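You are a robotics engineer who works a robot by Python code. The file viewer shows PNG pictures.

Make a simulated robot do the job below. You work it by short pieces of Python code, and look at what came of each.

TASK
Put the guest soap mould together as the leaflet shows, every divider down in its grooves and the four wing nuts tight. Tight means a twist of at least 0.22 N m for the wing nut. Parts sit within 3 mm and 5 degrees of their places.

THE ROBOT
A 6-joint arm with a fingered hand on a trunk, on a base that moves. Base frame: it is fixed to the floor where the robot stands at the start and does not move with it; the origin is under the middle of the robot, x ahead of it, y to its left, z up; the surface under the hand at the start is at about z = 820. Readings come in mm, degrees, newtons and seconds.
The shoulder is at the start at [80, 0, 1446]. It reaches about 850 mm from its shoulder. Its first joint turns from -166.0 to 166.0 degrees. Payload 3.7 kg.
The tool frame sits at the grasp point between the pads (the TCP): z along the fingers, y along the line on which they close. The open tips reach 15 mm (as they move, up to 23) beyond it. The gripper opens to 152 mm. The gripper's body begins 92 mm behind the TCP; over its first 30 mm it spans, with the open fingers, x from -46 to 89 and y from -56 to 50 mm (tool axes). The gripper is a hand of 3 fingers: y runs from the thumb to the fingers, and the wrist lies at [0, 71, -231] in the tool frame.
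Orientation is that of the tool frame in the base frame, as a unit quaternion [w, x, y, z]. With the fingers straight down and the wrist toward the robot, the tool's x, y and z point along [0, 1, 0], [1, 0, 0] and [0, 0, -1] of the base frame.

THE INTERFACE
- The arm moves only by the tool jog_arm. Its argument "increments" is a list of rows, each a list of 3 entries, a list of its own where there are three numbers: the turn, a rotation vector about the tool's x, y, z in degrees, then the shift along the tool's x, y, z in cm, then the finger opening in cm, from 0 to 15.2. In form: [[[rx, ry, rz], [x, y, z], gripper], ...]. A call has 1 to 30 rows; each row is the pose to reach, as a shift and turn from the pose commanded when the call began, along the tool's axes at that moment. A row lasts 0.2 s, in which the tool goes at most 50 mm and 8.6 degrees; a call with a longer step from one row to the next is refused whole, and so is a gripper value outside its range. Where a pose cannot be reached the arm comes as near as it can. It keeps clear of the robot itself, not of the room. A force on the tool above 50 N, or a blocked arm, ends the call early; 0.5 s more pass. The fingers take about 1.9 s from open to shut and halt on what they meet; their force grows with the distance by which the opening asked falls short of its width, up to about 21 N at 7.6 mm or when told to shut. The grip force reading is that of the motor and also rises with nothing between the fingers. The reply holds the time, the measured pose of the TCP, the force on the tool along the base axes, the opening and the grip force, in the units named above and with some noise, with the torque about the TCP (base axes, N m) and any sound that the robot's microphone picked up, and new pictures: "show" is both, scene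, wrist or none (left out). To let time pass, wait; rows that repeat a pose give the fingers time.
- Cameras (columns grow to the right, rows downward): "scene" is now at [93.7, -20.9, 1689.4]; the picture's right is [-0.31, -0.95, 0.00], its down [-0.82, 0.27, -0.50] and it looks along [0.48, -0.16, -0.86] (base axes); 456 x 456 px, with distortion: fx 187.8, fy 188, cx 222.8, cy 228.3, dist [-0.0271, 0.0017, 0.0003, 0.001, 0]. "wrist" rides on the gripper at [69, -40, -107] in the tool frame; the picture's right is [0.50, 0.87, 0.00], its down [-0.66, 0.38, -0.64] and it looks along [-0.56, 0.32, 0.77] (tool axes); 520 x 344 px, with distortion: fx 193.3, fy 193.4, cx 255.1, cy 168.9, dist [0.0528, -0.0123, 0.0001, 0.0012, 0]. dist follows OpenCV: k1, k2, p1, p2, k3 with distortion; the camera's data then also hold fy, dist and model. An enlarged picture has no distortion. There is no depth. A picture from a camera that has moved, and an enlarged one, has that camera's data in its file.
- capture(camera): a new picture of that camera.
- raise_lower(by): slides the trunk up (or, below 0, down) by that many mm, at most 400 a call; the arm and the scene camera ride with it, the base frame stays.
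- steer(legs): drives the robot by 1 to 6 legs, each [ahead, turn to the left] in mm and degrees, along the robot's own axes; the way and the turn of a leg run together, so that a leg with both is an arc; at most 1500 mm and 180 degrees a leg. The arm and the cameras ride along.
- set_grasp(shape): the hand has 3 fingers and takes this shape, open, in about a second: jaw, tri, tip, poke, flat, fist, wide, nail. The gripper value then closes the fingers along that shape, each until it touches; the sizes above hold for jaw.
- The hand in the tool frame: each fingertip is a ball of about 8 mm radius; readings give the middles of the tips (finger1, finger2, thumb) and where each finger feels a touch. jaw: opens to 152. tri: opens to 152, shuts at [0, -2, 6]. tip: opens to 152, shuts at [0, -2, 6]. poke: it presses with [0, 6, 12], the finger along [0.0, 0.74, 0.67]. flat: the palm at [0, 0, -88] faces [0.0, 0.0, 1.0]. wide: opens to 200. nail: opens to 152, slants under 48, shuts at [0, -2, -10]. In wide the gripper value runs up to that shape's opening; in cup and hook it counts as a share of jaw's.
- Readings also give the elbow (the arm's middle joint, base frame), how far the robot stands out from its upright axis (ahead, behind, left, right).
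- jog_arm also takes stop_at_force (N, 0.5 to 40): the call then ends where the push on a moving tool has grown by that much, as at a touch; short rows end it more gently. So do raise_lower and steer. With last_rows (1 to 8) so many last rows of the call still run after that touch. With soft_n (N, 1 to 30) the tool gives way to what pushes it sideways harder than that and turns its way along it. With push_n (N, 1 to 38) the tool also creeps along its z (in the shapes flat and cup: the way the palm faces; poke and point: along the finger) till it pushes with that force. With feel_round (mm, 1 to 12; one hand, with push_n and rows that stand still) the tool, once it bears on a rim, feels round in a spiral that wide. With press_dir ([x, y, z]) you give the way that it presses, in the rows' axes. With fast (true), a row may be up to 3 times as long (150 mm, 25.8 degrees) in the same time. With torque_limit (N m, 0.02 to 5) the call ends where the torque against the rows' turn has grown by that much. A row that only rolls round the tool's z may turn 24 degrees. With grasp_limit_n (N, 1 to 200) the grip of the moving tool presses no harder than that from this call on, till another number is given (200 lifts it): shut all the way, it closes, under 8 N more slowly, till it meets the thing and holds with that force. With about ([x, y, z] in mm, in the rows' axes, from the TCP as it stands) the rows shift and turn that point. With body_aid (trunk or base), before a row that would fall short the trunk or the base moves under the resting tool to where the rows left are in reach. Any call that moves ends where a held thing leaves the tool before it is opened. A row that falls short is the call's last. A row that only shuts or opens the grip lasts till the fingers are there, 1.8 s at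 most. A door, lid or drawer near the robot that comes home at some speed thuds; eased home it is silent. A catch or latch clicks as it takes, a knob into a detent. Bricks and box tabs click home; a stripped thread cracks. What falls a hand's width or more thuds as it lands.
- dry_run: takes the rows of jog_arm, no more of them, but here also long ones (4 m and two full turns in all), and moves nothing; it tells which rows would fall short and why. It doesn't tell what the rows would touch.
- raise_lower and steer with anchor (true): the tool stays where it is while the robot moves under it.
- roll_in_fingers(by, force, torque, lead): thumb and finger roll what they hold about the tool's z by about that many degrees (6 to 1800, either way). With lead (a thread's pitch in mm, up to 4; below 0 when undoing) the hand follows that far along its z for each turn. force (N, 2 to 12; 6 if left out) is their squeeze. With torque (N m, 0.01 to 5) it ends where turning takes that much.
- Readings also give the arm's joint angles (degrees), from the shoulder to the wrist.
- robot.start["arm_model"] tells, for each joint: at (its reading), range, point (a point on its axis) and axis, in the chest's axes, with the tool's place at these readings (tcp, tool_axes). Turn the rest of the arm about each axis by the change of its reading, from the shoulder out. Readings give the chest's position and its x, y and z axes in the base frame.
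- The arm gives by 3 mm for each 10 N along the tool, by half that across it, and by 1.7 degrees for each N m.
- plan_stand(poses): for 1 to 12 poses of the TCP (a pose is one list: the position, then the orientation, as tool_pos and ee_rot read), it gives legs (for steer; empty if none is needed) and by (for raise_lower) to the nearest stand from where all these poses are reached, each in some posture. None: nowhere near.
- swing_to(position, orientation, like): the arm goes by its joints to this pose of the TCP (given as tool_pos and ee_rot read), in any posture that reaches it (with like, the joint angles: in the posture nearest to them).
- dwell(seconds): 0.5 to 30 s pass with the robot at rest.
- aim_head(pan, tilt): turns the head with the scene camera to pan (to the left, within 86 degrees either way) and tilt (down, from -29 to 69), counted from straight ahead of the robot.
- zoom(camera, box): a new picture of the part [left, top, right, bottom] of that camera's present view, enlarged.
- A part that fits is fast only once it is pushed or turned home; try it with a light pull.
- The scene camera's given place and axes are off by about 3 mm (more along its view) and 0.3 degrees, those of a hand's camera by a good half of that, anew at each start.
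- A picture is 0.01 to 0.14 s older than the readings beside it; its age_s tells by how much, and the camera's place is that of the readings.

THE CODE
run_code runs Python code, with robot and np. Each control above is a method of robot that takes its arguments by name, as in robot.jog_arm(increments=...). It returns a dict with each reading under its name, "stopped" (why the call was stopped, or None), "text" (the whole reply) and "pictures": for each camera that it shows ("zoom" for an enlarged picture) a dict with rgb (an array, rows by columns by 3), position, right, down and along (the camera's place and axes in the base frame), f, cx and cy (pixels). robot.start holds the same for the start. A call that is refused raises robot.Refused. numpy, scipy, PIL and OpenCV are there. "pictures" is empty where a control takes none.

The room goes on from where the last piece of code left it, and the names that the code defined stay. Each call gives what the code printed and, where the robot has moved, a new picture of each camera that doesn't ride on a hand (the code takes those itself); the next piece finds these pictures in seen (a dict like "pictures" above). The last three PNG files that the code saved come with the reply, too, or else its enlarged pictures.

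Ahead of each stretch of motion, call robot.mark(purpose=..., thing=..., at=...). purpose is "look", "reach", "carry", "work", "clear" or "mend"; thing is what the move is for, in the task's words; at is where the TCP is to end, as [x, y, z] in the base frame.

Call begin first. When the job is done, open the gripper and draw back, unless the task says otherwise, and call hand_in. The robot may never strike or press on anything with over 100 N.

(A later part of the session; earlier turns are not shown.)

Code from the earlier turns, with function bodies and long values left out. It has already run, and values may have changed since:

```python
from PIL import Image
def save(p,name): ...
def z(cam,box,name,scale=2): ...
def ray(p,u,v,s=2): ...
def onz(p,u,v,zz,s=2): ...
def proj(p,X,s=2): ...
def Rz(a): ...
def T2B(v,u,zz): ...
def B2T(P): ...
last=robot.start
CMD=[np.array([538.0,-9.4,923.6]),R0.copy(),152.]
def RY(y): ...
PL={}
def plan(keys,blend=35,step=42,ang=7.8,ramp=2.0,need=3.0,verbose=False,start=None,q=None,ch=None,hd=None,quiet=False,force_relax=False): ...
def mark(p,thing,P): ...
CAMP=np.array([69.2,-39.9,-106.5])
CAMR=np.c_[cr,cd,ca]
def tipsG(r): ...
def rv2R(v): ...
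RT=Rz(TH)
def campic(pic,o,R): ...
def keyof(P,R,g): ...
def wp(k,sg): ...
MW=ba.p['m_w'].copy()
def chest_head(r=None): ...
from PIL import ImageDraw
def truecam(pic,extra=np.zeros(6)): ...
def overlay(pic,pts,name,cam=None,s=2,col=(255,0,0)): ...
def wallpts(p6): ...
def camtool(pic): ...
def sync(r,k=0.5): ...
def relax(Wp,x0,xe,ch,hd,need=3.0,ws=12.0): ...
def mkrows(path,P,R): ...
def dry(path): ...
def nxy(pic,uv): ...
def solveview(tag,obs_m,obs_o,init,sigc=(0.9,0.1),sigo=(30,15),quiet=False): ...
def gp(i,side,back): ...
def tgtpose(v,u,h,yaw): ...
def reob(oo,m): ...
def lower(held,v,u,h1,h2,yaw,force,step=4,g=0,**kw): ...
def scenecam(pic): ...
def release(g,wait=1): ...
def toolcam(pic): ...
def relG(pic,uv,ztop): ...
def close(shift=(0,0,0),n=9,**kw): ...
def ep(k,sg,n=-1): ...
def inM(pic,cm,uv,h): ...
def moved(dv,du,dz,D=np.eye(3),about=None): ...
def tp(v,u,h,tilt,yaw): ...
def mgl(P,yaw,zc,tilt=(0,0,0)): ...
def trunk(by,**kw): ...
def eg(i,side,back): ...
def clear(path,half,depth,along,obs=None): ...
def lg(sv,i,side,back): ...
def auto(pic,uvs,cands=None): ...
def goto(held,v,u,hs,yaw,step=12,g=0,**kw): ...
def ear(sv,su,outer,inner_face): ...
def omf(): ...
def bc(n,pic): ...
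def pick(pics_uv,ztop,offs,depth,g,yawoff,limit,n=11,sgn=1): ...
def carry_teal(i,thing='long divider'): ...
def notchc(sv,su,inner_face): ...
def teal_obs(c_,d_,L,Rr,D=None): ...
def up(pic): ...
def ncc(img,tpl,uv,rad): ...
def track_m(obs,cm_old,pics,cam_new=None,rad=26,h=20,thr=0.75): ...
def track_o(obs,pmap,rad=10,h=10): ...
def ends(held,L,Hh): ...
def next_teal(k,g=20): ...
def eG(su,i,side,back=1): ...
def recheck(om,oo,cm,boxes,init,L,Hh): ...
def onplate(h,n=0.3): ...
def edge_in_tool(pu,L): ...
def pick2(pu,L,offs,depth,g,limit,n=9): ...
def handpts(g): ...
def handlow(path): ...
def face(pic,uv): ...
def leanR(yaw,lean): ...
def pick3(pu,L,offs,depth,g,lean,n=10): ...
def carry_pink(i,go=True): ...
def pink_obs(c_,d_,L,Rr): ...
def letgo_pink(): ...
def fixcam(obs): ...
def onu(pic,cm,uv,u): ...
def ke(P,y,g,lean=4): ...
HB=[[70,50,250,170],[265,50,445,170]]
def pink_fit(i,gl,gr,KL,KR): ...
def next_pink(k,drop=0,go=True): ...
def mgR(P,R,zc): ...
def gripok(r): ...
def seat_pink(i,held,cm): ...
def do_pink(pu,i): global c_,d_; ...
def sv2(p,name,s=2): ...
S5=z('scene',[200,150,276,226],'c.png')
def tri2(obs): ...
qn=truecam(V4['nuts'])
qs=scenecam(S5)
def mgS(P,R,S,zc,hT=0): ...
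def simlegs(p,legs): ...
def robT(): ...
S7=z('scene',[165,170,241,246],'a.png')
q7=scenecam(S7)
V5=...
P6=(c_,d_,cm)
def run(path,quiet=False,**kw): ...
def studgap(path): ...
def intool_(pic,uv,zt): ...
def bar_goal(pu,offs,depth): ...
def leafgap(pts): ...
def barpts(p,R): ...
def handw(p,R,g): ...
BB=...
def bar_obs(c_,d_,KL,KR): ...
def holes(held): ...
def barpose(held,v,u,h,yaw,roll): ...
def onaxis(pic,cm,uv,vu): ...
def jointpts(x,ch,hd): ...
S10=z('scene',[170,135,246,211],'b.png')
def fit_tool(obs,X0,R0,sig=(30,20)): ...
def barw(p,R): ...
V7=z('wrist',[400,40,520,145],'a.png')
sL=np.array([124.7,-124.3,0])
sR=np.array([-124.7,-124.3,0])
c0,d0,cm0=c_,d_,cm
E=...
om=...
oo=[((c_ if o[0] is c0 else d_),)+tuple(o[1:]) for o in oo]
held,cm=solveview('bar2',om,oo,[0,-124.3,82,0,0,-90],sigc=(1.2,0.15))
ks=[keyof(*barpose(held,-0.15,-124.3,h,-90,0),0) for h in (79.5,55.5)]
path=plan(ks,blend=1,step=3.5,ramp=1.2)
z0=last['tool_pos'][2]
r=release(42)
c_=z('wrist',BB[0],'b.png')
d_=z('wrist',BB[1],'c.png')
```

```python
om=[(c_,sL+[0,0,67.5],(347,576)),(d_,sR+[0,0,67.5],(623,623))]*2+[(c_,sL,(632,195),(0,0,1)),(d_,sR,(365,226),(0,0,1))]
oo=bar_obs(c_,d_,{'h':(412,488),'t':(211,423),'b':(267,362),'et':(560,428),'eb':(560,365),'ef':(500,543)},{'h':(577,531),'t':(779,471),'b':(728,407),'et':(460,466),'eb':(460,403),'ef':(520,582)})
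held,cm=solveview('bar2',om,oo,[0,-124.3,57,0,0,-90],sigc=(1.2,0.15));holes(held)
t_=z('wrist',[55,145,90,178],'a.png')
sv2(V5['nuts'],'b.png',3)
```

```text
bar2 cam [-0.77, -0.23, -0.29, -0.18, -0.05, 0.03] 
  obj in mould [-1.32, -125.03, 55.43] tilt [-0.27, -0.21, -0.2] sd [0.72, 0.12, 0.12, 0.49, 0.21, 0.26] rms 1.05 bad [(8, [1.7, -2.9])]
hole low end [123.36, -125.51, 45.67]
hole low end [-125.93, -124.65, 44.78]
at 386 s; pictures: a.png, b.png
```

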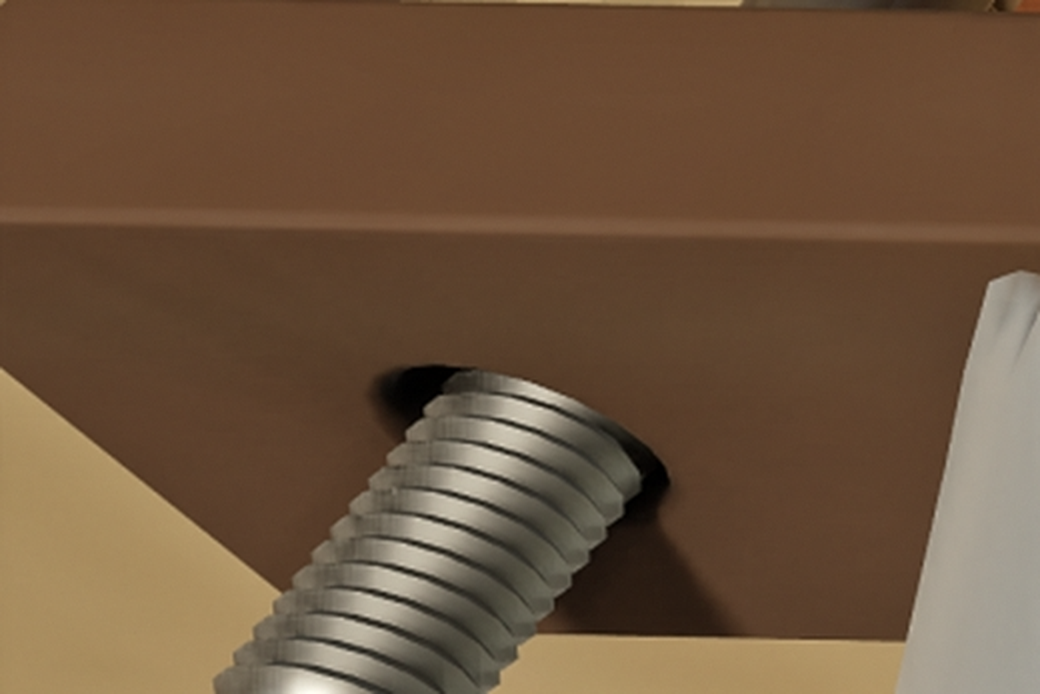

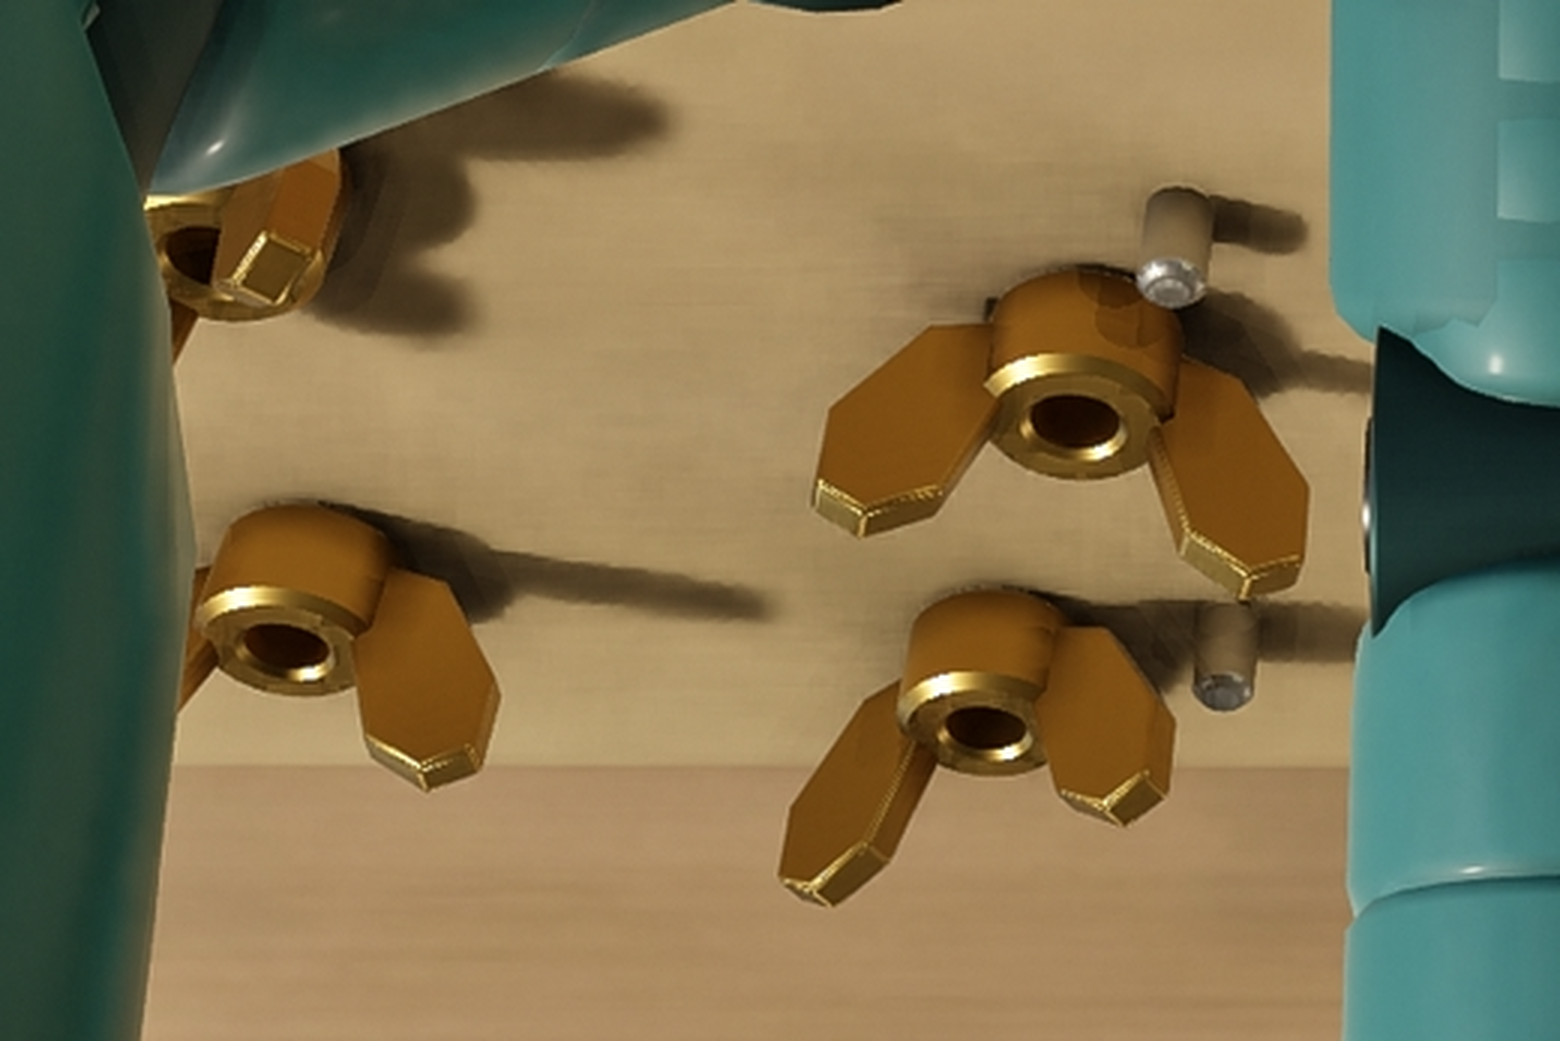

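```python
q5=truecam(V5['nuts']);q7w=truecam(V7);q10=scenecam(S10)
C=tri2([(q5,(716,281)),(qn,(745,347)),(q7w,(514,404)),(q10,(375,392))]);print('C',C)
C0=onz(q5,716.5,281,836.6)
Lw=[(995,405),(942,488),(862,514),(818,481),(830,408),(930,326),(992,324)];Rw_=[(1158,428),(1187,533),(1247,573),(1299,557),(1309,488),(1241,378),(1183,358)]
def wingrz(phi,pts):
    w=np.array([np.cos(np.radians(phi)),np.sin(np.radians(phi)),0]);n=np.array([-w[1],w[0],0]);n*=np.sign(n@(q5['position']-C0));out=[]
    for uv in pts:
        o,d=ray(q5,uv[0]/1.5,uv[1]/1.5);X=o+d*((C0+1.5*n-o)@n)/(d@n);out.append(((X-C0)@w,X[2]-C0[2]))
    return np.array(out)
best=min(np.arange(55,90,0.5),key=lambda p:np.abs(wingrz(p,Lw)*[-1,1]-wingrz(p,Rw_)).sum());print(best,wingrz(best,Lw).round(1).tolist(),wingrz(best,Rw_).round(1).tolist())
# hub radius and height
e=[onz(q5,u/1.5,v/1.5,835.6) for u,v in ((985,390),(1170,412))];print('hub dia',np.linalg.norm(e[0]-e[1]))
o,d=ray(q5,1085/1.5,270/1.5);hd_=np.hypot(*(C0-o)[:2]);Rh=6.9;t=(hd_-Rh)/np.hypot(*d[:2]);print('hub foot',(o+t*d)[2]-C0[2])
o,d=ray(q5,1080/1.5,354/1.5);t=(hd_-Rh)/np.hypot(*d[:2]);print('hub shoulder',(o+t*d)[2]-C0[2])
NUT={}
for n,obs in (('A',[(qn,(220,258)),(q7w,(741,550)),(q10,(559,385)),(q7,(634,398))]),('B',[(q5,(190,430)),(qn,(267,472)),(q10,(532,291)),(q7,(612,313))]),('C',[(q5,(716,281)),(qn,(745,347)),(q7w,(514,404)),(q10,(375,392))]),('D',[(q5,(657,485)),(qn,(687,516)),(q7w,(785,145)),(q10,(373,307))])):
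    X,e=tri2(obs);NUT[n]=X;print(n,X,e)
for n,a,b,q in (('A',(541,386),(572,331),q10),('B',(488,274),(571,257),q10),('C',(325,371),(417,366),q10),('D',(338,302),(400,262),q10),('A',(688,632),(905,527),q7w),('C',(497,397),(613,460),q7w),('D',(720,204),(948,136),q7w)):
    p,p2=onz(q,*a,847.5),onz(q,*b,847.5);print(n,'wing dir %.1f'%(np.degrees(np.arctan2(*(p2-p)[[1,0]]))%180),'span %.1f'%np.linalg.norm(p2-p))
print('pins C',tri2([(q5,(781,190)),(q7w,(406,467)),(q10,(365,431))]),'D',tri2([(q5,(815,461)),(q7w,(640,136)),(q10,(320,333))]),'A',tri2([(q10,(613,364)),(q7,(679,379)),(qs,(742,361))]),onz(q10,613,364,835))
```

```text
C (array([ 774.5, -520.5,  836.5]), [0.7, 0.6, 0.1, 1.2])
75.0 [[-6.1, 0.9], [-9.0, 9.1], [-14.2, 12.5], [-17.7, 10.3], [-17.9, 3.6], [-11.8, -5.5], [-7.3, -6.7]] [[6.1, 0.5], [9.1, 9.6], [13.7, 12.3], [17.5, 10.1], [17.9, 3.7], [12.0, -5.6], [7.4, -6.6]]
hub dia 13.874278475277979
hub foot -9.002458303268327
hub shoulder -0.8822138620616897
A [ 756.1 -581.5  836.2] [0.4, 0.7, 0.6, 0.3]
B [ 806.5 -588.9  834.5] [0.6, 0.5, 0.9, 0.4]
C [ 774.5 -520.5  836.5] [0.7, 0.6, 0.1, 1.2]
D [ 815.6 -532.3  836.3] [0.9, 0.5, 0.3, 1.7]
A wing dir 138.7 span 28.8
B wing dir 86.3 span 30.3
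C wing dir 73.7 span 31.2
D wing dir 114.5 span 29.0
A wing dir 140.1 span 30.4
C wing dir 75.5 span 26.9
D wing dir 117.1 span 27.1
pins C (array([ 761.1, -512.5,  834.2]), [0.7, 0.0, 0.7]) D (array([ 813.3, -512.2,  833.9]), [0.6, 0.1, 0.7]) A (array([ 761.2, -603.5,  834.8]), [0.2, 0.8, 0.6]) [ 761.3 -603.5  835. ]
at 386 s; pictures: none, as the robot has not moved
```

```python
f1=z('wrist',[95,95,260,205],'a.png');f2=z('wrist',[225,150,290,290],'b.png');sv2(S7,'c.png',2)
im=Image.open('c.png').crop((560,260,700,400)).resize((840,840),Image.LANCZOS);im.save('c.png');print(last['fingertips'])
```

```text
[[26.3, 15.1, 6.6], [-24.9, 15.0, 7.4], [0.4, -29.1, 5.8]]
at 386 s; pictures: a.png, b.png, c.png
```

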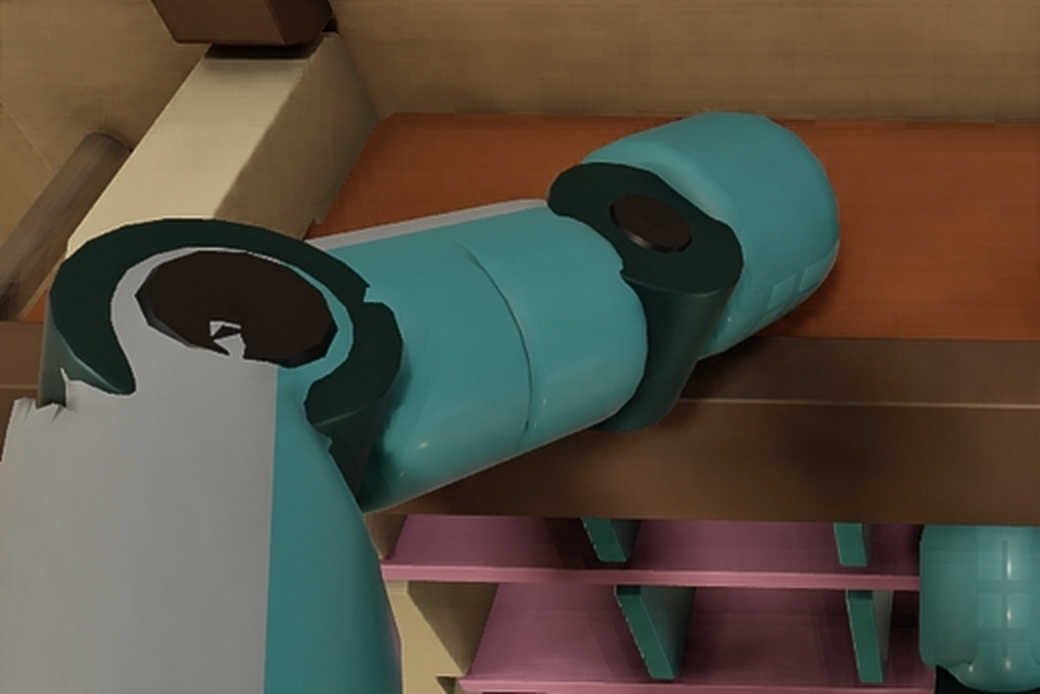

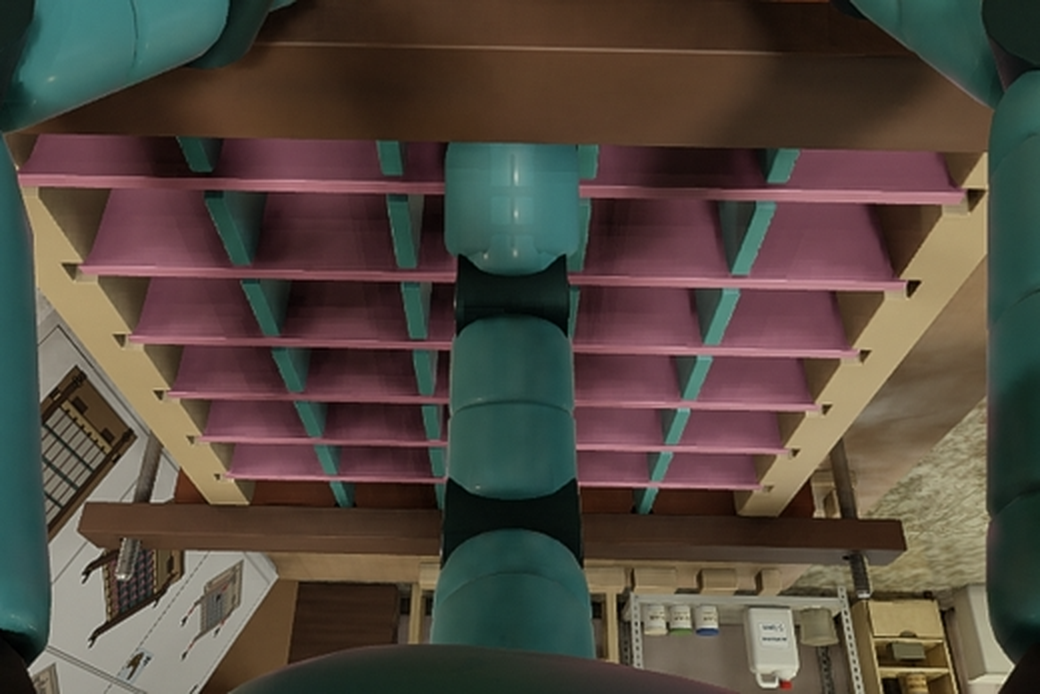

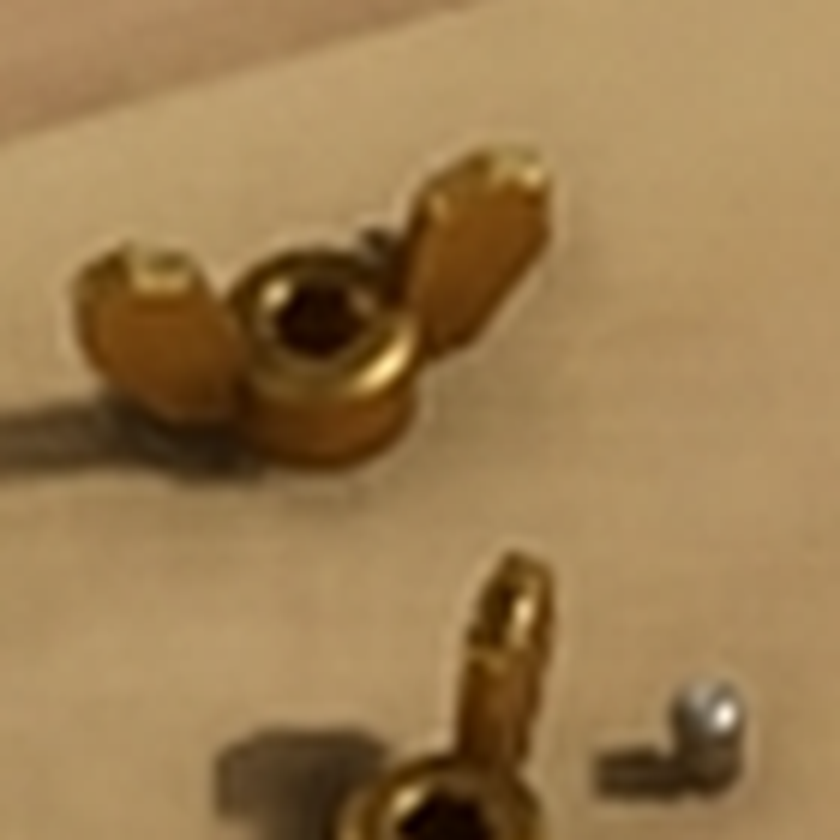

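```python
print('pin B',onz(q7,622.5,300,834.5))
def onside(pic,uv,off):
    o,d=ray(toolcam(pic),*uv);X=o+d*(off-o[0])/d[0];return np.round([-X[1],X[2]],1).tolist()
for off in (8,9,10,11): print(off,'distal',onside(f1,(652,222),off),'middle',onside(f1,(236,308),off))
qt=toolcam(f1);print(proj(qt,np.array([0.0,-29.3,6.2])))
# outline of the tip: distance of silhouette rays from the tip's middle
for uv in ((839,240),(825,175),(790,130),(740,112),(700,114),(640,138),(815,290),(770,325)):
    o,d=ray(qt,*uv);X=np.array([0.0,-29.3,6.2]);t=(X-o)@d;w=o+t*d-X;print(uv,round(float(np.linalg.norm(w)),1),w.round(1).tolist())
```

```text
pin B [ 811.3 -595.8  834.5]
8 distal [39.2, -10.8] middle [59.6, -40.2]
9 distal [39.2, -12.3] middle [59.3, -41.3]
10 distal [39.2, -13.9] middle [59.0, -42.4]
11 distal [39.2, -15.5] middle [58.6, -43.5]
[[753.1 244. ]]
(839, 240) 8.8 [4.2, 7.6, 1.2]
(825, 175) 10.2 [8.7, 3.6, 4.0]
(790, 130) 12.1 [10.7, -1.4, 5.4]
(740, 112) 13.1 [10.1, -6.5, 5.2]
(700, 114) 13.6 [8.3, -9.9, 4.3]
(640, 138) 14.8 [4.3, -14.1, 1.9]
(815, 290) 7.8 [-0.8, 7.6, -1.7]
(770, 325) 8.4 [-5.4, 4.9, -4.3]
at 386 s; pictures: none, as the robot has not moved
```

```python
hb=z('wrist',HB[0],'n.png')
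for off in (9,):
    print('g15 distal',onside(hb,(868,515),off),'middle',onside(hb,(528,578),off),' shut',onside(P6[0],(862,537),off),onside(P6[0],(594,575),off))
qt=toolcam(hb)
for uv in ((1024,510),(1000,452),(960,425),(915,419),(860,435),(810,457),(990,590)):
    o,d=ray(qt,*uv);X=np.array([0.2,-14.7,5.4]);t=(X-o)@d;w=o+t*d-X;print(uv,round(float(np.linalg.norm(w)),1),w.round(1).tolist(),'at x=6',(o+d*(6-o[0])/d[0]-X).round(1).tolist())
for q,nm in ((q7,'S7'),(q10,'S10'),(qs,'S5'),(qn,'V4'),(q5,'V5')): print(nm,proj(q,np.array([[813.4,-603.3,834.5],[811.3,-595.8,834.5]])).round(0).tolist())
sv2(S10,'a.png',2);Image.open('a.png').crop((470,230,610,370)).resize((840,840),Image.LANCZOS).save('a.png')
sv2(S5,'b.png',2);Image.open('b.png').crop((610,230,750,370)).resize((840,840),Image.LANCZOS).save('b.png')
```

```text
g15 distal [26.6, -11.3] middle [49.1, -38.2]  shut [19.7, -13.4] [44.2, -38.0]
(1024, 510) 9.0 [6.6, 5.8, 2.0] at x=6 [5.8, 6.1, 3.4]
(1000, 452) 11.4 [10.2, 0.6, 5.0] at x=6 [5.8, 2.5, 13.9]
(960, 425) 12.9 [10.5, -4.7, 6.0] at x=6 [5.8, -3.1, 15.4]
(915, 419) 14.1 [8.7, -9.4, 5.7] at x=6 [5.8, -8.7, 11.5]
(860, 435) 15.4 [4.8, -14.1, 3.9] at x=6 [5.8, -14.3, 2.2]
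(810, 457) 18.1 [0.9, -18.0, 1.6] at x=6 [5.8, -18.5, -6.6]
(990, 590) 7.1 [-2.0, 6.1, -3.0] at x=6 [5.8, 2.7, -15.0]
S7 [[637.0, 292.0], [623.0, 300.0]]
S10 [[562.0, 271.0], [544.0, 280.0]]
S5 [[692.0, 282.0], [678.0, 289.0]]
V4 [[172.0, 496.0], [222.0, 488.0]]
V5 [[86.0, 465.0], [141.0, 455.0]]
at 386 s; pictures: n.png, a.png, b.png
```

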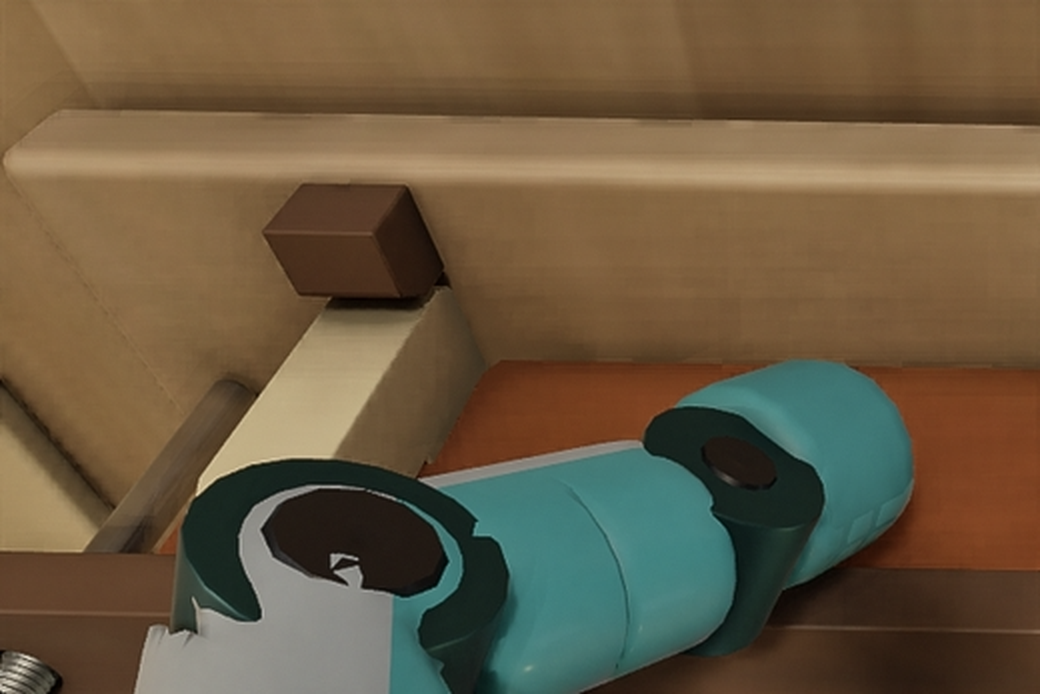

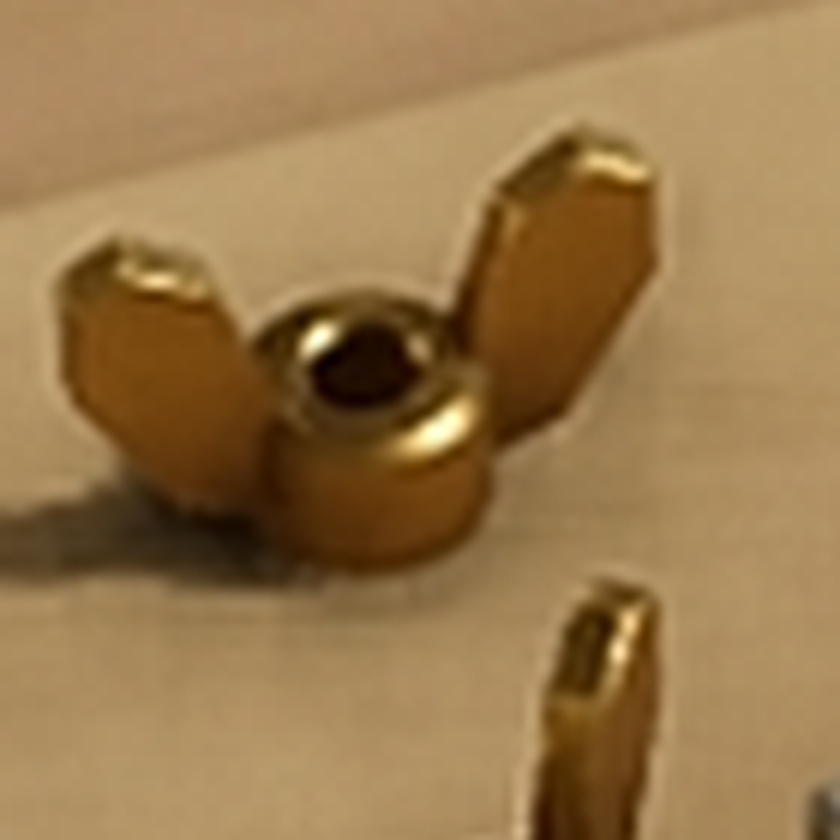

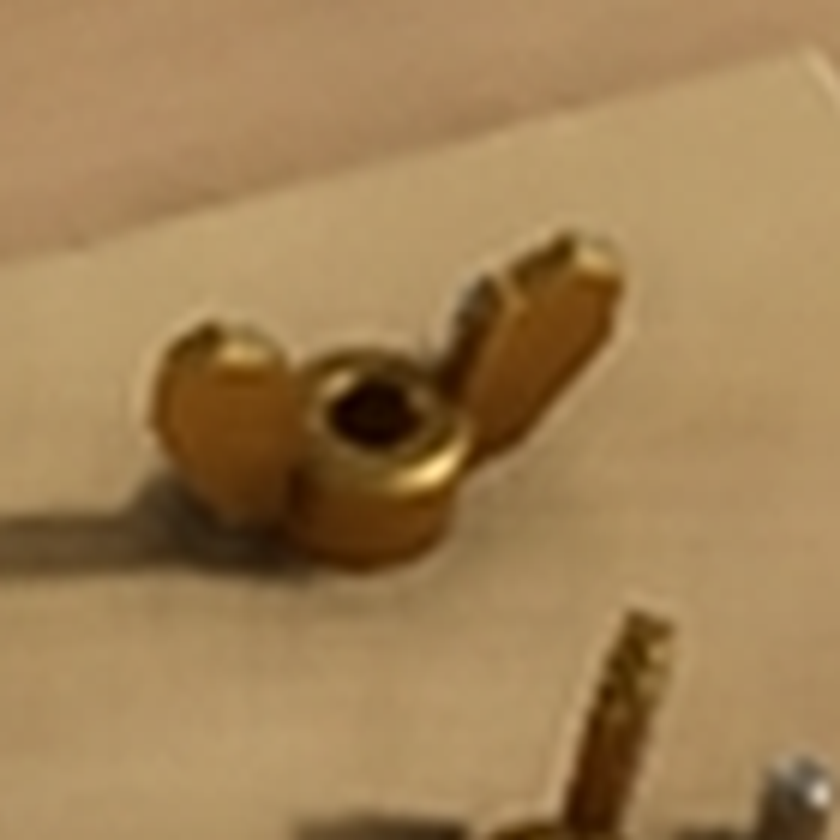

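```python
NZ=836.3
NUTS={'A':(756.1,-581.5,139.5),'B':(805.0,-588.4,86.),'C':(774.5,-520.5,75.),'D':(815.3,-532.3,116.)}
PINS=np.array([(761.1,-512.5),(813.3,-512.2),(761.3,-603.5),(813.4,-603.)])
FS=np.array([(0,0,8),(4.5,1.5,9.3),(10,7,10),(13,16,10.5),(24,30,11),(35,44,13)],float)
WPOLY=np.array([(6.1,0.7),(9,9.3),(14,12.4),(17.6,10.2),(17.9,3.6),(11.9,-5.5),(7.3,-6.7)])
def nutcloud():
    P=[]
    for a,b in zip(WPOLY,np.roll(WPOLY,-1,0)):
        for t in np.linspace(0,1,6,endpoint=False): P.append(a+(b-a)*t)
    P+=[(9,-2),(9,2),(12,-2),(12,2),(12,6),(15,2),(15,6),(12,9),(15,9)];P=np.array(P)
    W=np.vstack([np.c_[s*P[:,0],np.full(len(P),t),P[:,1]] for s in (1,-1) for t in (1.5,-1.5)])
    a=np.linspace(0,2*np.pi,32,endpoint=False);Hh=np.vstack([np.c_[r_*np.cos(a),r_*np.sin(a),np.full(32,z_)] for r_,z_ in ((6,0),(6.9,-0.9),(6.9,-3),(6.9,-6),(6.9,-9))])
    return np.vstack([W,Hh])
NC=nutcloud()
def nutw(n): v,u,phi=NUTS[n];return NC@Rz(phi).T+[v,u,NZ]
def fsph(c,psi,r,zt):
    out=[]
    for az in (psi+60,psi-60,psi+180):
        d=np.array([np.cos(np.radians(az)),np.sin(np.radians(az))]);out.append(np.c_[c+np.outer(r+FS[:,0],d),zt+FS[:,1],FS[:,2]])
    return np.vstack(out)
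def gap(S,P): return (np.linalg.norm(S[:,None,:3]-P[None],axis=2)-S[:,3:4]).min()
def pingap(S): return (np.hypot(np.maximum(np.linalg.norm(S[:,None,:2]-PINS[None],axis=2)-2.2,0),np.maximum(S[:,2:3]-834.5,0))-S[:,3:4]).min()
def evalg(n,psi,others,zt=835.6):
    v,u,phi=NUTS[n];azs=np.array([psi+60,psi-60,psi+180]);mis=(azs-(phi+90)+90)%180-90;k=np.argmin(np.abs(mis));sd=np.array([np.cos(np.radians(azs[k])),np.sin(np.radians(azs[k]))])
    O=np.vstack([nutw(m) for m in others]) if others else np.array([[0,0,0.]]);best=None
    for dl in (2.5,3.5,4.5):
      for r0 in (dl+17,dl+18,dl+20):
        c=np.array([v,u])-sd*dl;own=min(gap(fsph(c,psi,r0,zt+h),nutw(n)) for h in (0,4,8,12));ot=gap(fsph(c,psi,r0,zt),O)
        pg=min([pingap(fsph(c,psi,r0,zt))]+[pingap(fsph(np.array([v,u])-sd*2.5,psi,r,zt)) for r in (17,14,12)]);sc=min(own,ot,pg)-0.05*r0
        if best is None or sc>best[0]: best=(sc,dl,r0,round(own,1),round(ot,1),round(pg,1))
    return ['f1','f2','th'][k],round(mis[k]),best[1:]
ch,hd=chest_head()
for n,oth in (('C','ABD'),('A','BD'),('D','B'),('B','D')):
    print(n)
    for psi in list(range(100,160,5))+list(range(-190,-135,5)):
        m=mgR((NUTS[n][0],NUTS[n][1],841.6),RY(psi),1090)
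        e=evalg(n,psi,oth)
        if abs(e[1])<=21 and (m!='far' or n in 'BD'): print('  ',psi,m,e[0],e[1],[float(x) for x in e[2]])
```

```text
C
   100 (14, 33) f1 -5 [2.5, 19.5, 1.2, 6.0, -6.6]
   105 (20, 39) f1 0 [2.5, 19.5, 2.1, 8.5, -5.9]
   110 (23, 43) f1 5 [2.5, 19.5, 1.2, 10.7, -5.0]
   115 (24, 47) f1 10 [2.5, 19.5, -0.3, 12.7, -4.0]
   120 (25, 50) f1 15 [2.5, 19.5, -1.8, 11.6, -2.9]
   125 (26, 53) f1 20 [3.5, 20.5, -1.6, 8.2, -1.8]
   145 (12, 60) th -20 [4.5, 24.5, 2.4, 2.5, 1.5]
   150 (7, 61) th -15 [4.5, 22.5, 2.0, 2.2, 2.3]
   155 (2, 62) th -10 [3.5, 20.5, 1.2, 1.9, 1.1]
   -190 (-4, 63) th 5 [2.5, 19.5, 1.2, -3.4, -2.3]
   -185 (0, 62) th 10 [2.5, 19.5, -0.3, -5.2, -3.5]
   -180 (4, 62) th 15 [2.5, 19.5, -1.8, -6.1, -4.6]
   -175 (9, 61) th 20 [2.5, 19.5, -3.2, -5.6, -5.6]
   -155 (27, 54) f2 -20 [2.5, 19.5, -3.2, -2.0, -6.9]
   -150 (26, 52) f2 -15 [2.5, 19.5, -1.8, 0.7, -6.9]
   -145 (25, 49) f2 -10 [2.5, 19.5, -0.3, 3.4, -6.9]
   -140 (24, 45) f2 -5 [2.5, 19.5, 1.2, 6.0, -6.6]
A
   100 (21, 40) f2 -10 [2.5, 19.5, -0.2, 17.0, -6.4]
   105 (23, 44) f2 -4 [4.5, 21.5, 2.1, 19.3, -6.7]
   110 (24, 48) f2 0 [2.5, 19.5, 2.1, 21.7, -6.9]
   115 (25, 51) f2 6 [2.5, 19.5, 1.1, 24.2, -6.8]
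   120 (26, 53) f2 10 [2.5, 19.5, -0.5, 21.6, -5.8]
   125 (25, 56) f2 16 [2.5, 19.5, -2.0, 18.9, -4.4]
   130 (20, 58) f2 20 [2.5, 20.5, -2.7, 15.8, -2.9]
   150 (1, 62) f1 -20 [4.5, 22.5, 0.9, 2.5, 7.5]
   155 (-2, 63) f1 -14 [4.5, 22.5, 2.1, 1.9, 8.9]
   -190 (1, 62) f1 0 [2.5, 20.5, 3.1, 2.9, 6.8]
   -185 (5, 62) f1 6 [3.5, 21.5, 3.1, 2.4, 5.6]
   -180 (10, 61) f1 10 [4.5, 21.5, 2.1, 1.8, 4.3]
   -175 (15, 59) f1 16 [4.5, 21.5, 1.2, 2.0, 2.8]
   -170 (19, 58) f1 20 [4.5, 22.5, 0.7, 2.1, 1.2]
   -150 (24, 48) th -20 [2.5, 19.5, -3.1, 13.1, -3.5]
   -145 (23, 45) th -14 [2.5, 19.5, -1.7, 14.9, -5.1]
   -140 (22, 41) th -10 [2.5, 19.5, -0.2, 17.0, -6.4]
D
   100 far f2 14 [3.5, 23.5, 2.0, 1.2, 5.6]
   105 far f2 19 [4.5, 24.5, 2.6, 3.5, 4.4]
   125 far f1 -21 [4.5, 24.5, 2.3, 23.2, 1.3]
   130 far f1 -16 [3.5, 21.5, 0.1, 24.4, -0.2]
   135 (2, 21) f1 -11 [2.5, 19.5, -0.6, 24.9, -1.7]
   140 (8, 27) f1 -6 [2.5, 19.5, 0.9, 22.6, -3.3]
   145 (12, 31) f1 -1 [2.5, 19.5, 2.1, 20.2, -4.8]
   150 (10, 34) f1 4 [2.5, 19.5, 1.5, 17.9, -6.0]
   155 (4, 35) f1 9 [3.5, 20.5, 1.5, 15.4, -6.7]
   -175 (13, 32) th -21 [4.5, 24.5, 2.3, 0.8, 0.9]
   -170 (10, 29) th -16 [3.5, 20.5, -0.6, -1.3, 2.4]
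   -165 (5, 24) th -11 [2.5, 19.5, -0.6, -2.3, 3.9]
   -160 (-5, 13) th -6 [2.5, 19.5, 0.9, -2.8, 5.3]
   -155 far th -1 [2.5, 19.5, 2.1, -2.8, 6.8]
   -150 far th 4 [2.5, 19.5, 1.5, -1.6, 8.0]
   -145 far th 9 [2.5, 20.5, 0.5, 0.1, 6.8]
   -140 far th 14 [3.5, 23.5, 2.0, 1.2, 5.6]
B
   100 far f1 -16 [2.5, 19.5, -2.1, 12.3, -6.2]
   105 far f1 -11 [2.5, 19.5, -0.6, 9.5, -6.9]
   110 far f1 -6 [2.5, 19.5, 0.9, 6.8, -6.9]
   115 far f1 -1 [2.5, 19.5, 2.1, 4.4, -6.9]
   120 far f1 4 [2.5, 19.5, 1.5, 2.2, -6.8]
   125 far f1 9 [2.5, 19.5, -0.0, 0.7, -6.3]
   130 far f1 14 [2.5, 19.5, -1.5, 0.0, -5.3]
   135 far f1 19 [2.5, 19.5, -3.0, 0.3, -4.1]
   155 (0, 30) th -21 [3.5, 21.5, -1.1, 12.1, -1.4]
   -190 (2, 29) th -6 [3.5, 20.5, 2.2, 20.1, 2.1]
   -185 (8, 27) th -1 [2.5, 22.5, 4.1, 21.4, 3.3]
   -180 (5, 24) th 4 [3.5, 23.5, 4.8, 24.7, 4.4]
   -175 (-2, 16) th 9 [4.5, 24.5, 5.0, 28.4, 5.3]
   -170 far th 14 [4.5, 24.5, 3.7, 26.5, 5.1]
   -165 far th 19 [4.5, 24.5, 2.6, 23.9, 4.0]
   -145 far f2 -21 [2.5, 19.5, -3.5, 15.2, -5.1]
   -140 far f2 -16 [2.5, 19.5, -2.1, 12.3, -6.2]
at 386 s; pictures: none, as the robot has not moved
```

```python
def nut_tcp(n,psi,dl):
    v,u,phi=NUTS[n];azs=np.array([psi+60,psi-60,psi+180]);mis=(azs-(phi+90)+90)%180-90;k=np.argmin(np.abs(mis));sd=np.array([np.cos(np.radians(azs[k])),np.sin(np.radians(azs[k]))])
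    return np.array([v,u])-sd*dl
c=nut_tcp('C',151,4.3);Tn=B2T(CMD[0]);k0=keyof(*CMD);DROP=107
path=plan([(T2B(Tn[0],Tn[1],925),k0[1],42,k0[3]),(T2B(c[0],c[1],870+DROP),151,28)],blend=[16]);print(handlow(path),studgap(path),mgR((c[0],c[1],841),RY(151),1290))
if not PL['relaxed'] and dry(path):
    mark('reach','wing nut',T2B(c[0],c[1],841.5))
    r=run(path)
    if not r['stopped']:
        r=trunk(-DROP);r['pictures']=robot.capture(camera='wrist')['pictures'];sync(r,0.7);print(tipsG(r).round(1).tolist(),r['joint angles'])
        NB=[205,100,310,170]
        save(r['pictures']['wrist'],'a.png');c_=z('wrist',NB,'b.png')
```

```text
rows 11 exact lean 11.6 dev 0 slack 9.1 max dq 11.1 qend [   8.9   50.7   46.3  -12.9  -59.  -159.8]
[883, 907, 915, 922, 928, 935, 942, 948, 955, 960, 962] [62, 80, 81, 76, 76, 88, 105, 130, 158, 182, 190] (13, 39)
t 388.9 stopped None | T [ 771.3 -517.1  980.3] yaw 151.0 F(T) [-0.1 -0.5  0.4] Tq [-0.02, 0.01, 0.0] gap 27.9 gf 0.1 tips [[19.2, 11.2, 6.1], [-19.0, 11.6, 6.1], [0.6, -22.2, 5.6]]
    joints allow a turn about the tool's z of: [30.0, -10.0]
t 390.7 stopped None | T [ 771.1 -515.5  873.5] yaw 151.2 F(T) [-0.8 -0.6 -0.1] Tq [-0.02, -0.0, -0.03] gap 28.5 gf 0.1 tips [[19.2, 11.2, 6.1], [-19.0, 11.6, 6.1], [0.6, -22.2, 5.6]]
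chest 1399.2 -> 1290.8
sync [array([ 771.1, -515.5,  873.5]), array([ 770.9, -515.5,  872.2])] err [0.3 2.9 2.8] [-0.03, -0.31, 0.2]
[[19.3, 11.0, 6.1], [0.5, -22.3, 6.1], [-18.9, 11.6, 5.6]] [8.7, 50.3, 0.0, 47.9, -12.7, -59.9, -160.1]
at 391 s; pictures: scene, a.png, b.png
```

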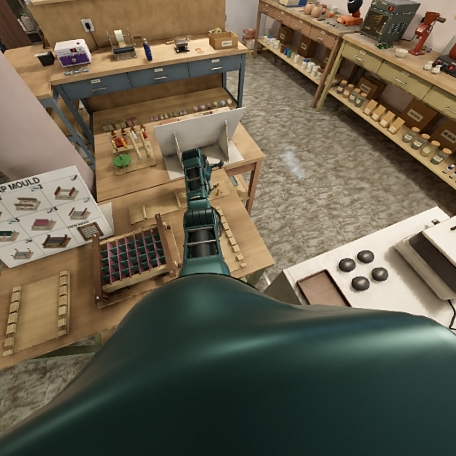

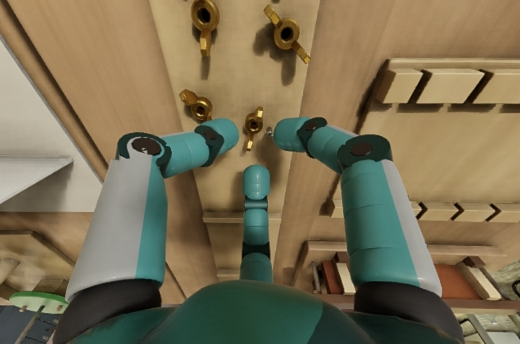

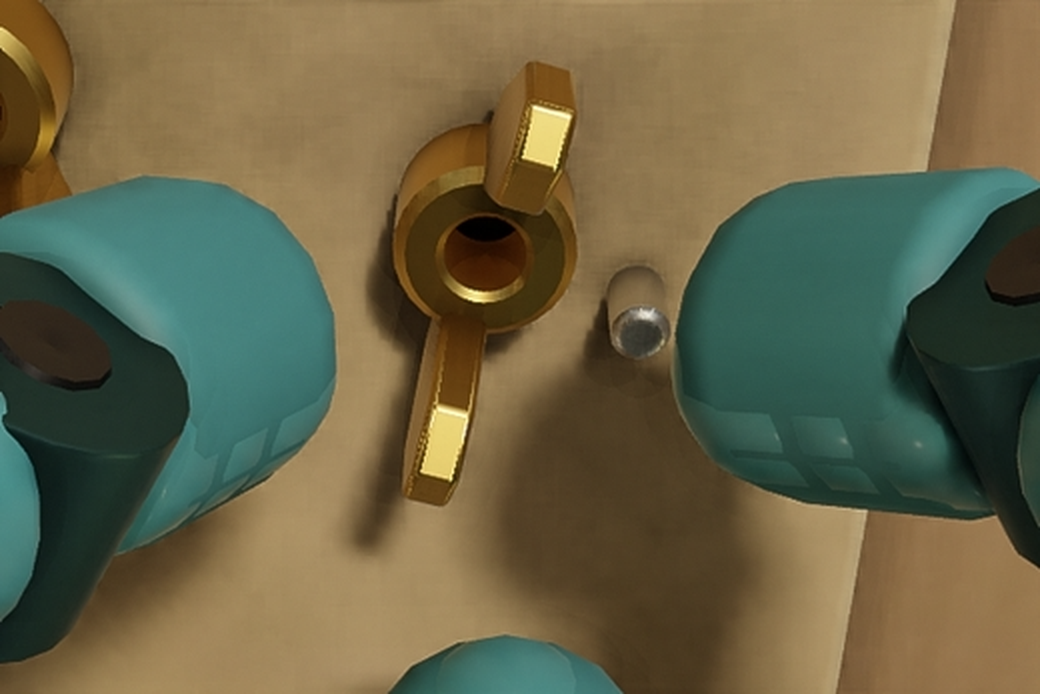

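```python
V8=z('wrist',[165,0,330,125],'a.png')
def nutmodel(R=np.eye(3),P=np.zeros(3)):
    L=[]
    for s in (1,-1):
        for t in (1.5,-1.5): L.append(np.array([(s*a,t,b) for a,b in WPOLY]))
        for a,b in WPOLY[1:5]: L.append(np.array([(s*a,1.5,b),(s*a,-1.5,b)]))
    a=np.linspace(0,2*np.pi,25)
    for r_,z_ in ((3.5,0),(6.9,-0.9),(6.9,-9.0)): L.append(np.c_[r_*np.cos(a),r_*np.sin(a),np.full(25,z_)])
    return [l@R.T+P for l in L]
def wire(pic,q,lines,name,s=2):
    im=Image.fromarray(np.asarray(pic['rgb']).astype('uint8'));im=im.resize((im.width*s,im.height*s),Image.LANCZOS);dr=ImageDraw.Draw(im)
    for l in lines: dr.line([tuple(p) for p in proj(q,l,s)],fill=(0,0,255),width=1)
    im.save(name)
def inworld(pic):
    """camera from the commanded pose, in the table frame"""
    o,Rc=CAMP+CAMR@MW[:3],CAMR@rv2R(MW[3:]);return campic(pic,RT.T@(CMD[0]+CMD[1]@o),RT.T@CMD[1]@Rc)
q=inworld(c_);Cc=onz(q,483,257,NZ);a1=onz(q,541,167,NZ+12.4);a2=onz(q,441,476,NZ+10.2);b1=onz(q,553,106,NZ+10.2);b2=onz(q,453,407,NZ+12.4)
print(B2T(CMD[0]),Cc,'apex',a1,b2,np.linalg.norm(a1-b2),'outer',b1,a2,np.linalg.norm(b1-a2),'dir',np.degrees(np.arctan2(*(a2-b1)[[1,0]])),'pin',onz(q,642,333,834.5))
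wire(c_,q,nutmodel(Rz(np.degrees(np.arctan2(*(a2-b1)[[1,0]]))),Cc),'b.png')
```

```text
[ 770.9 -516.4  872. ] [ 772.3 -521.2  836.3] apex [ 768.3 -534.8  848.7] [ 774.4 -514.8  848.7] 20.999395692779725 outer [ 767.5 -538.4  846.5] [ 775.4 -506.8  846.5] 32.59428989868313 dir 76.02954871187355 pin [ 758.8 -513.5  834.5]
at 391 s; pictures: a.png, b.png
```

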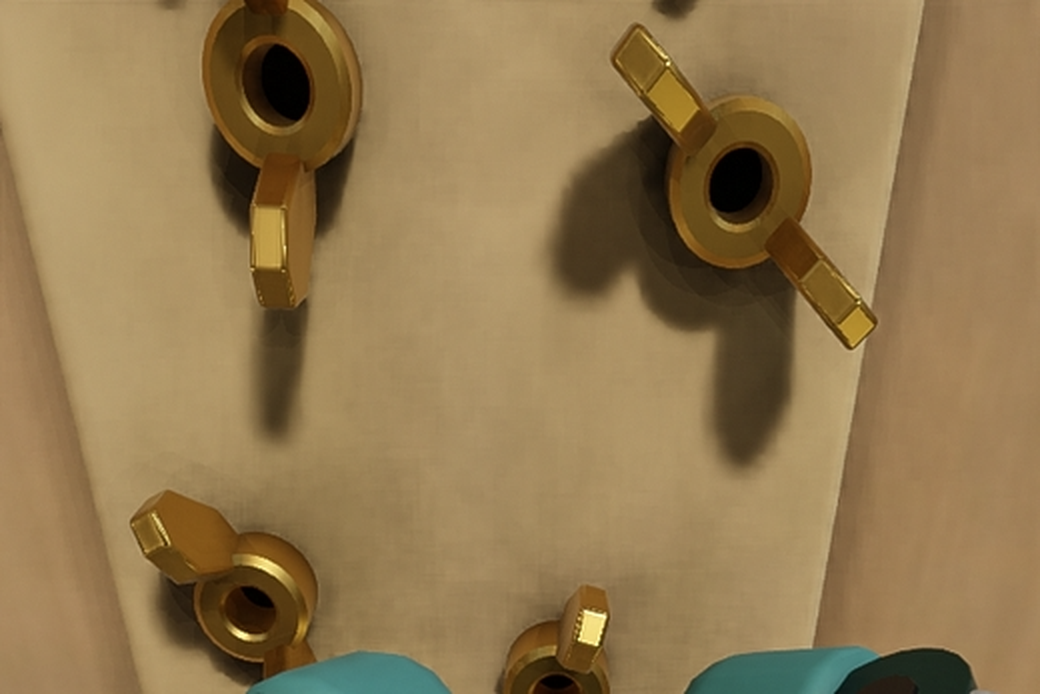

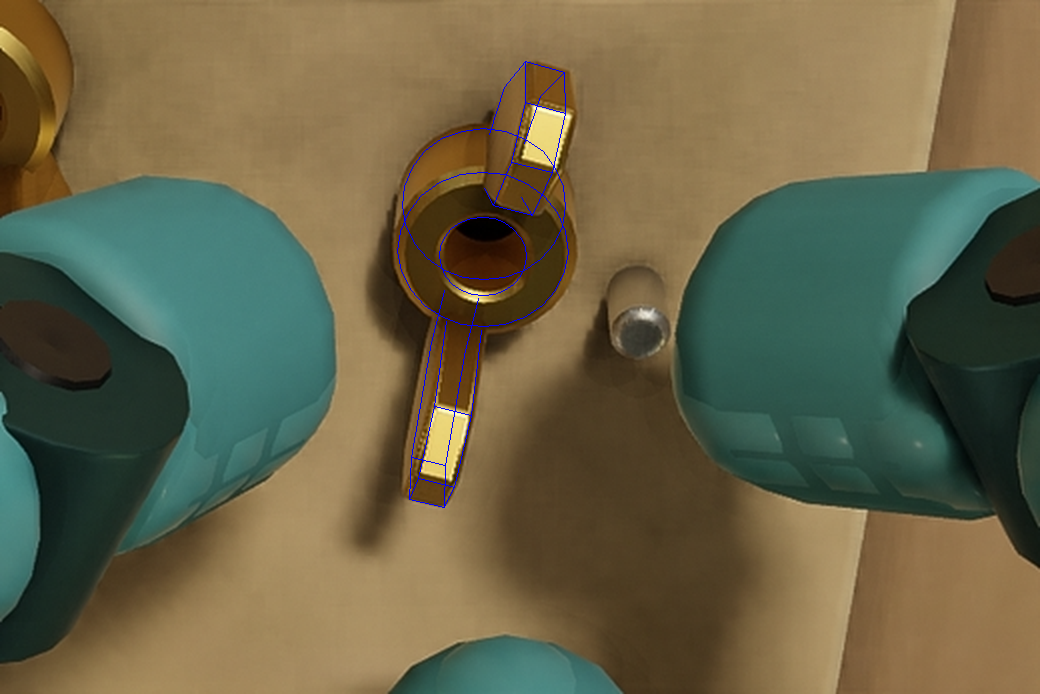

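```python
q8w=inworld(V8);REFN={n:onz(q8w,*uv,NZ) for n,uv in (('B',(277,84)),('A',(741,184)),('D',(250,610)))};REFN['C']=Cc;print({k:v.round(1).tolist() for k,v in REFN.items()})
psi=151.5;sd=np.array([np.cos(np.radians(psi+180)),np.sin(np.radians(psi+180))]);c=Cc[:2]-sd*4.0
path=plan([(T2B(c[0],c[1],862),psi,28),(T2B(c[0],c[1],841.3),psi,28)],blend=3,step=8,ramp=1.5)
if not PL['relaxed'] and dry(path):
    r=run(path,stop_at_force=3,show='wrist');print(tipsG(r).round(1).tolist())
    NB2=[200,110,312,195]
    c_=z('wrist',NB2,'b.png');d_=z('wrist',[150,0,360,110],'c.png')
```

```text
{'B': [801.3, -588.3, 836.3], 'A': [753.8, -581.0, 836.3], 'D': [812.8, -533.0, 836.3], 'C': [772.3, -521.2, 836.3]}
rows 6 exact lean 0.2 dev 0 slack 8.7 max dq 1.9 qend [   9.1   50.9   40.1  -13.3  -52.9 -159. ]
t 393.1 stopped stopped in row 6: the force on the tool changed by as much as was asked; the commanded pose now lies on the row's line, as far along as the tool got | T [ 769.4 -520.2  843.8] yaw 151.4 F(T) [ 0.5 -0.4  0. ] Tq [-0.01, 0.02, 0.02] gap 28.8 gf 0.1 tips [[19.2, 11.2, 6.1], [-19.0, 11.6, 6.1], [0.6, -22.2, 5.6]]
    joints allow a turn about the tool's z of: [20.0, -10.0] | stopped in row 6: the force on the tool changed by as much as was asked; the commanded pose now lies on the row's line, as far along as the tool got
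[[19.3, 11.0, 6.1], [0.5, -22.3, 6.1], [-18.9, 11.6, 5.6]]
at 393 s; pictures: scene, b.png, c.png
```

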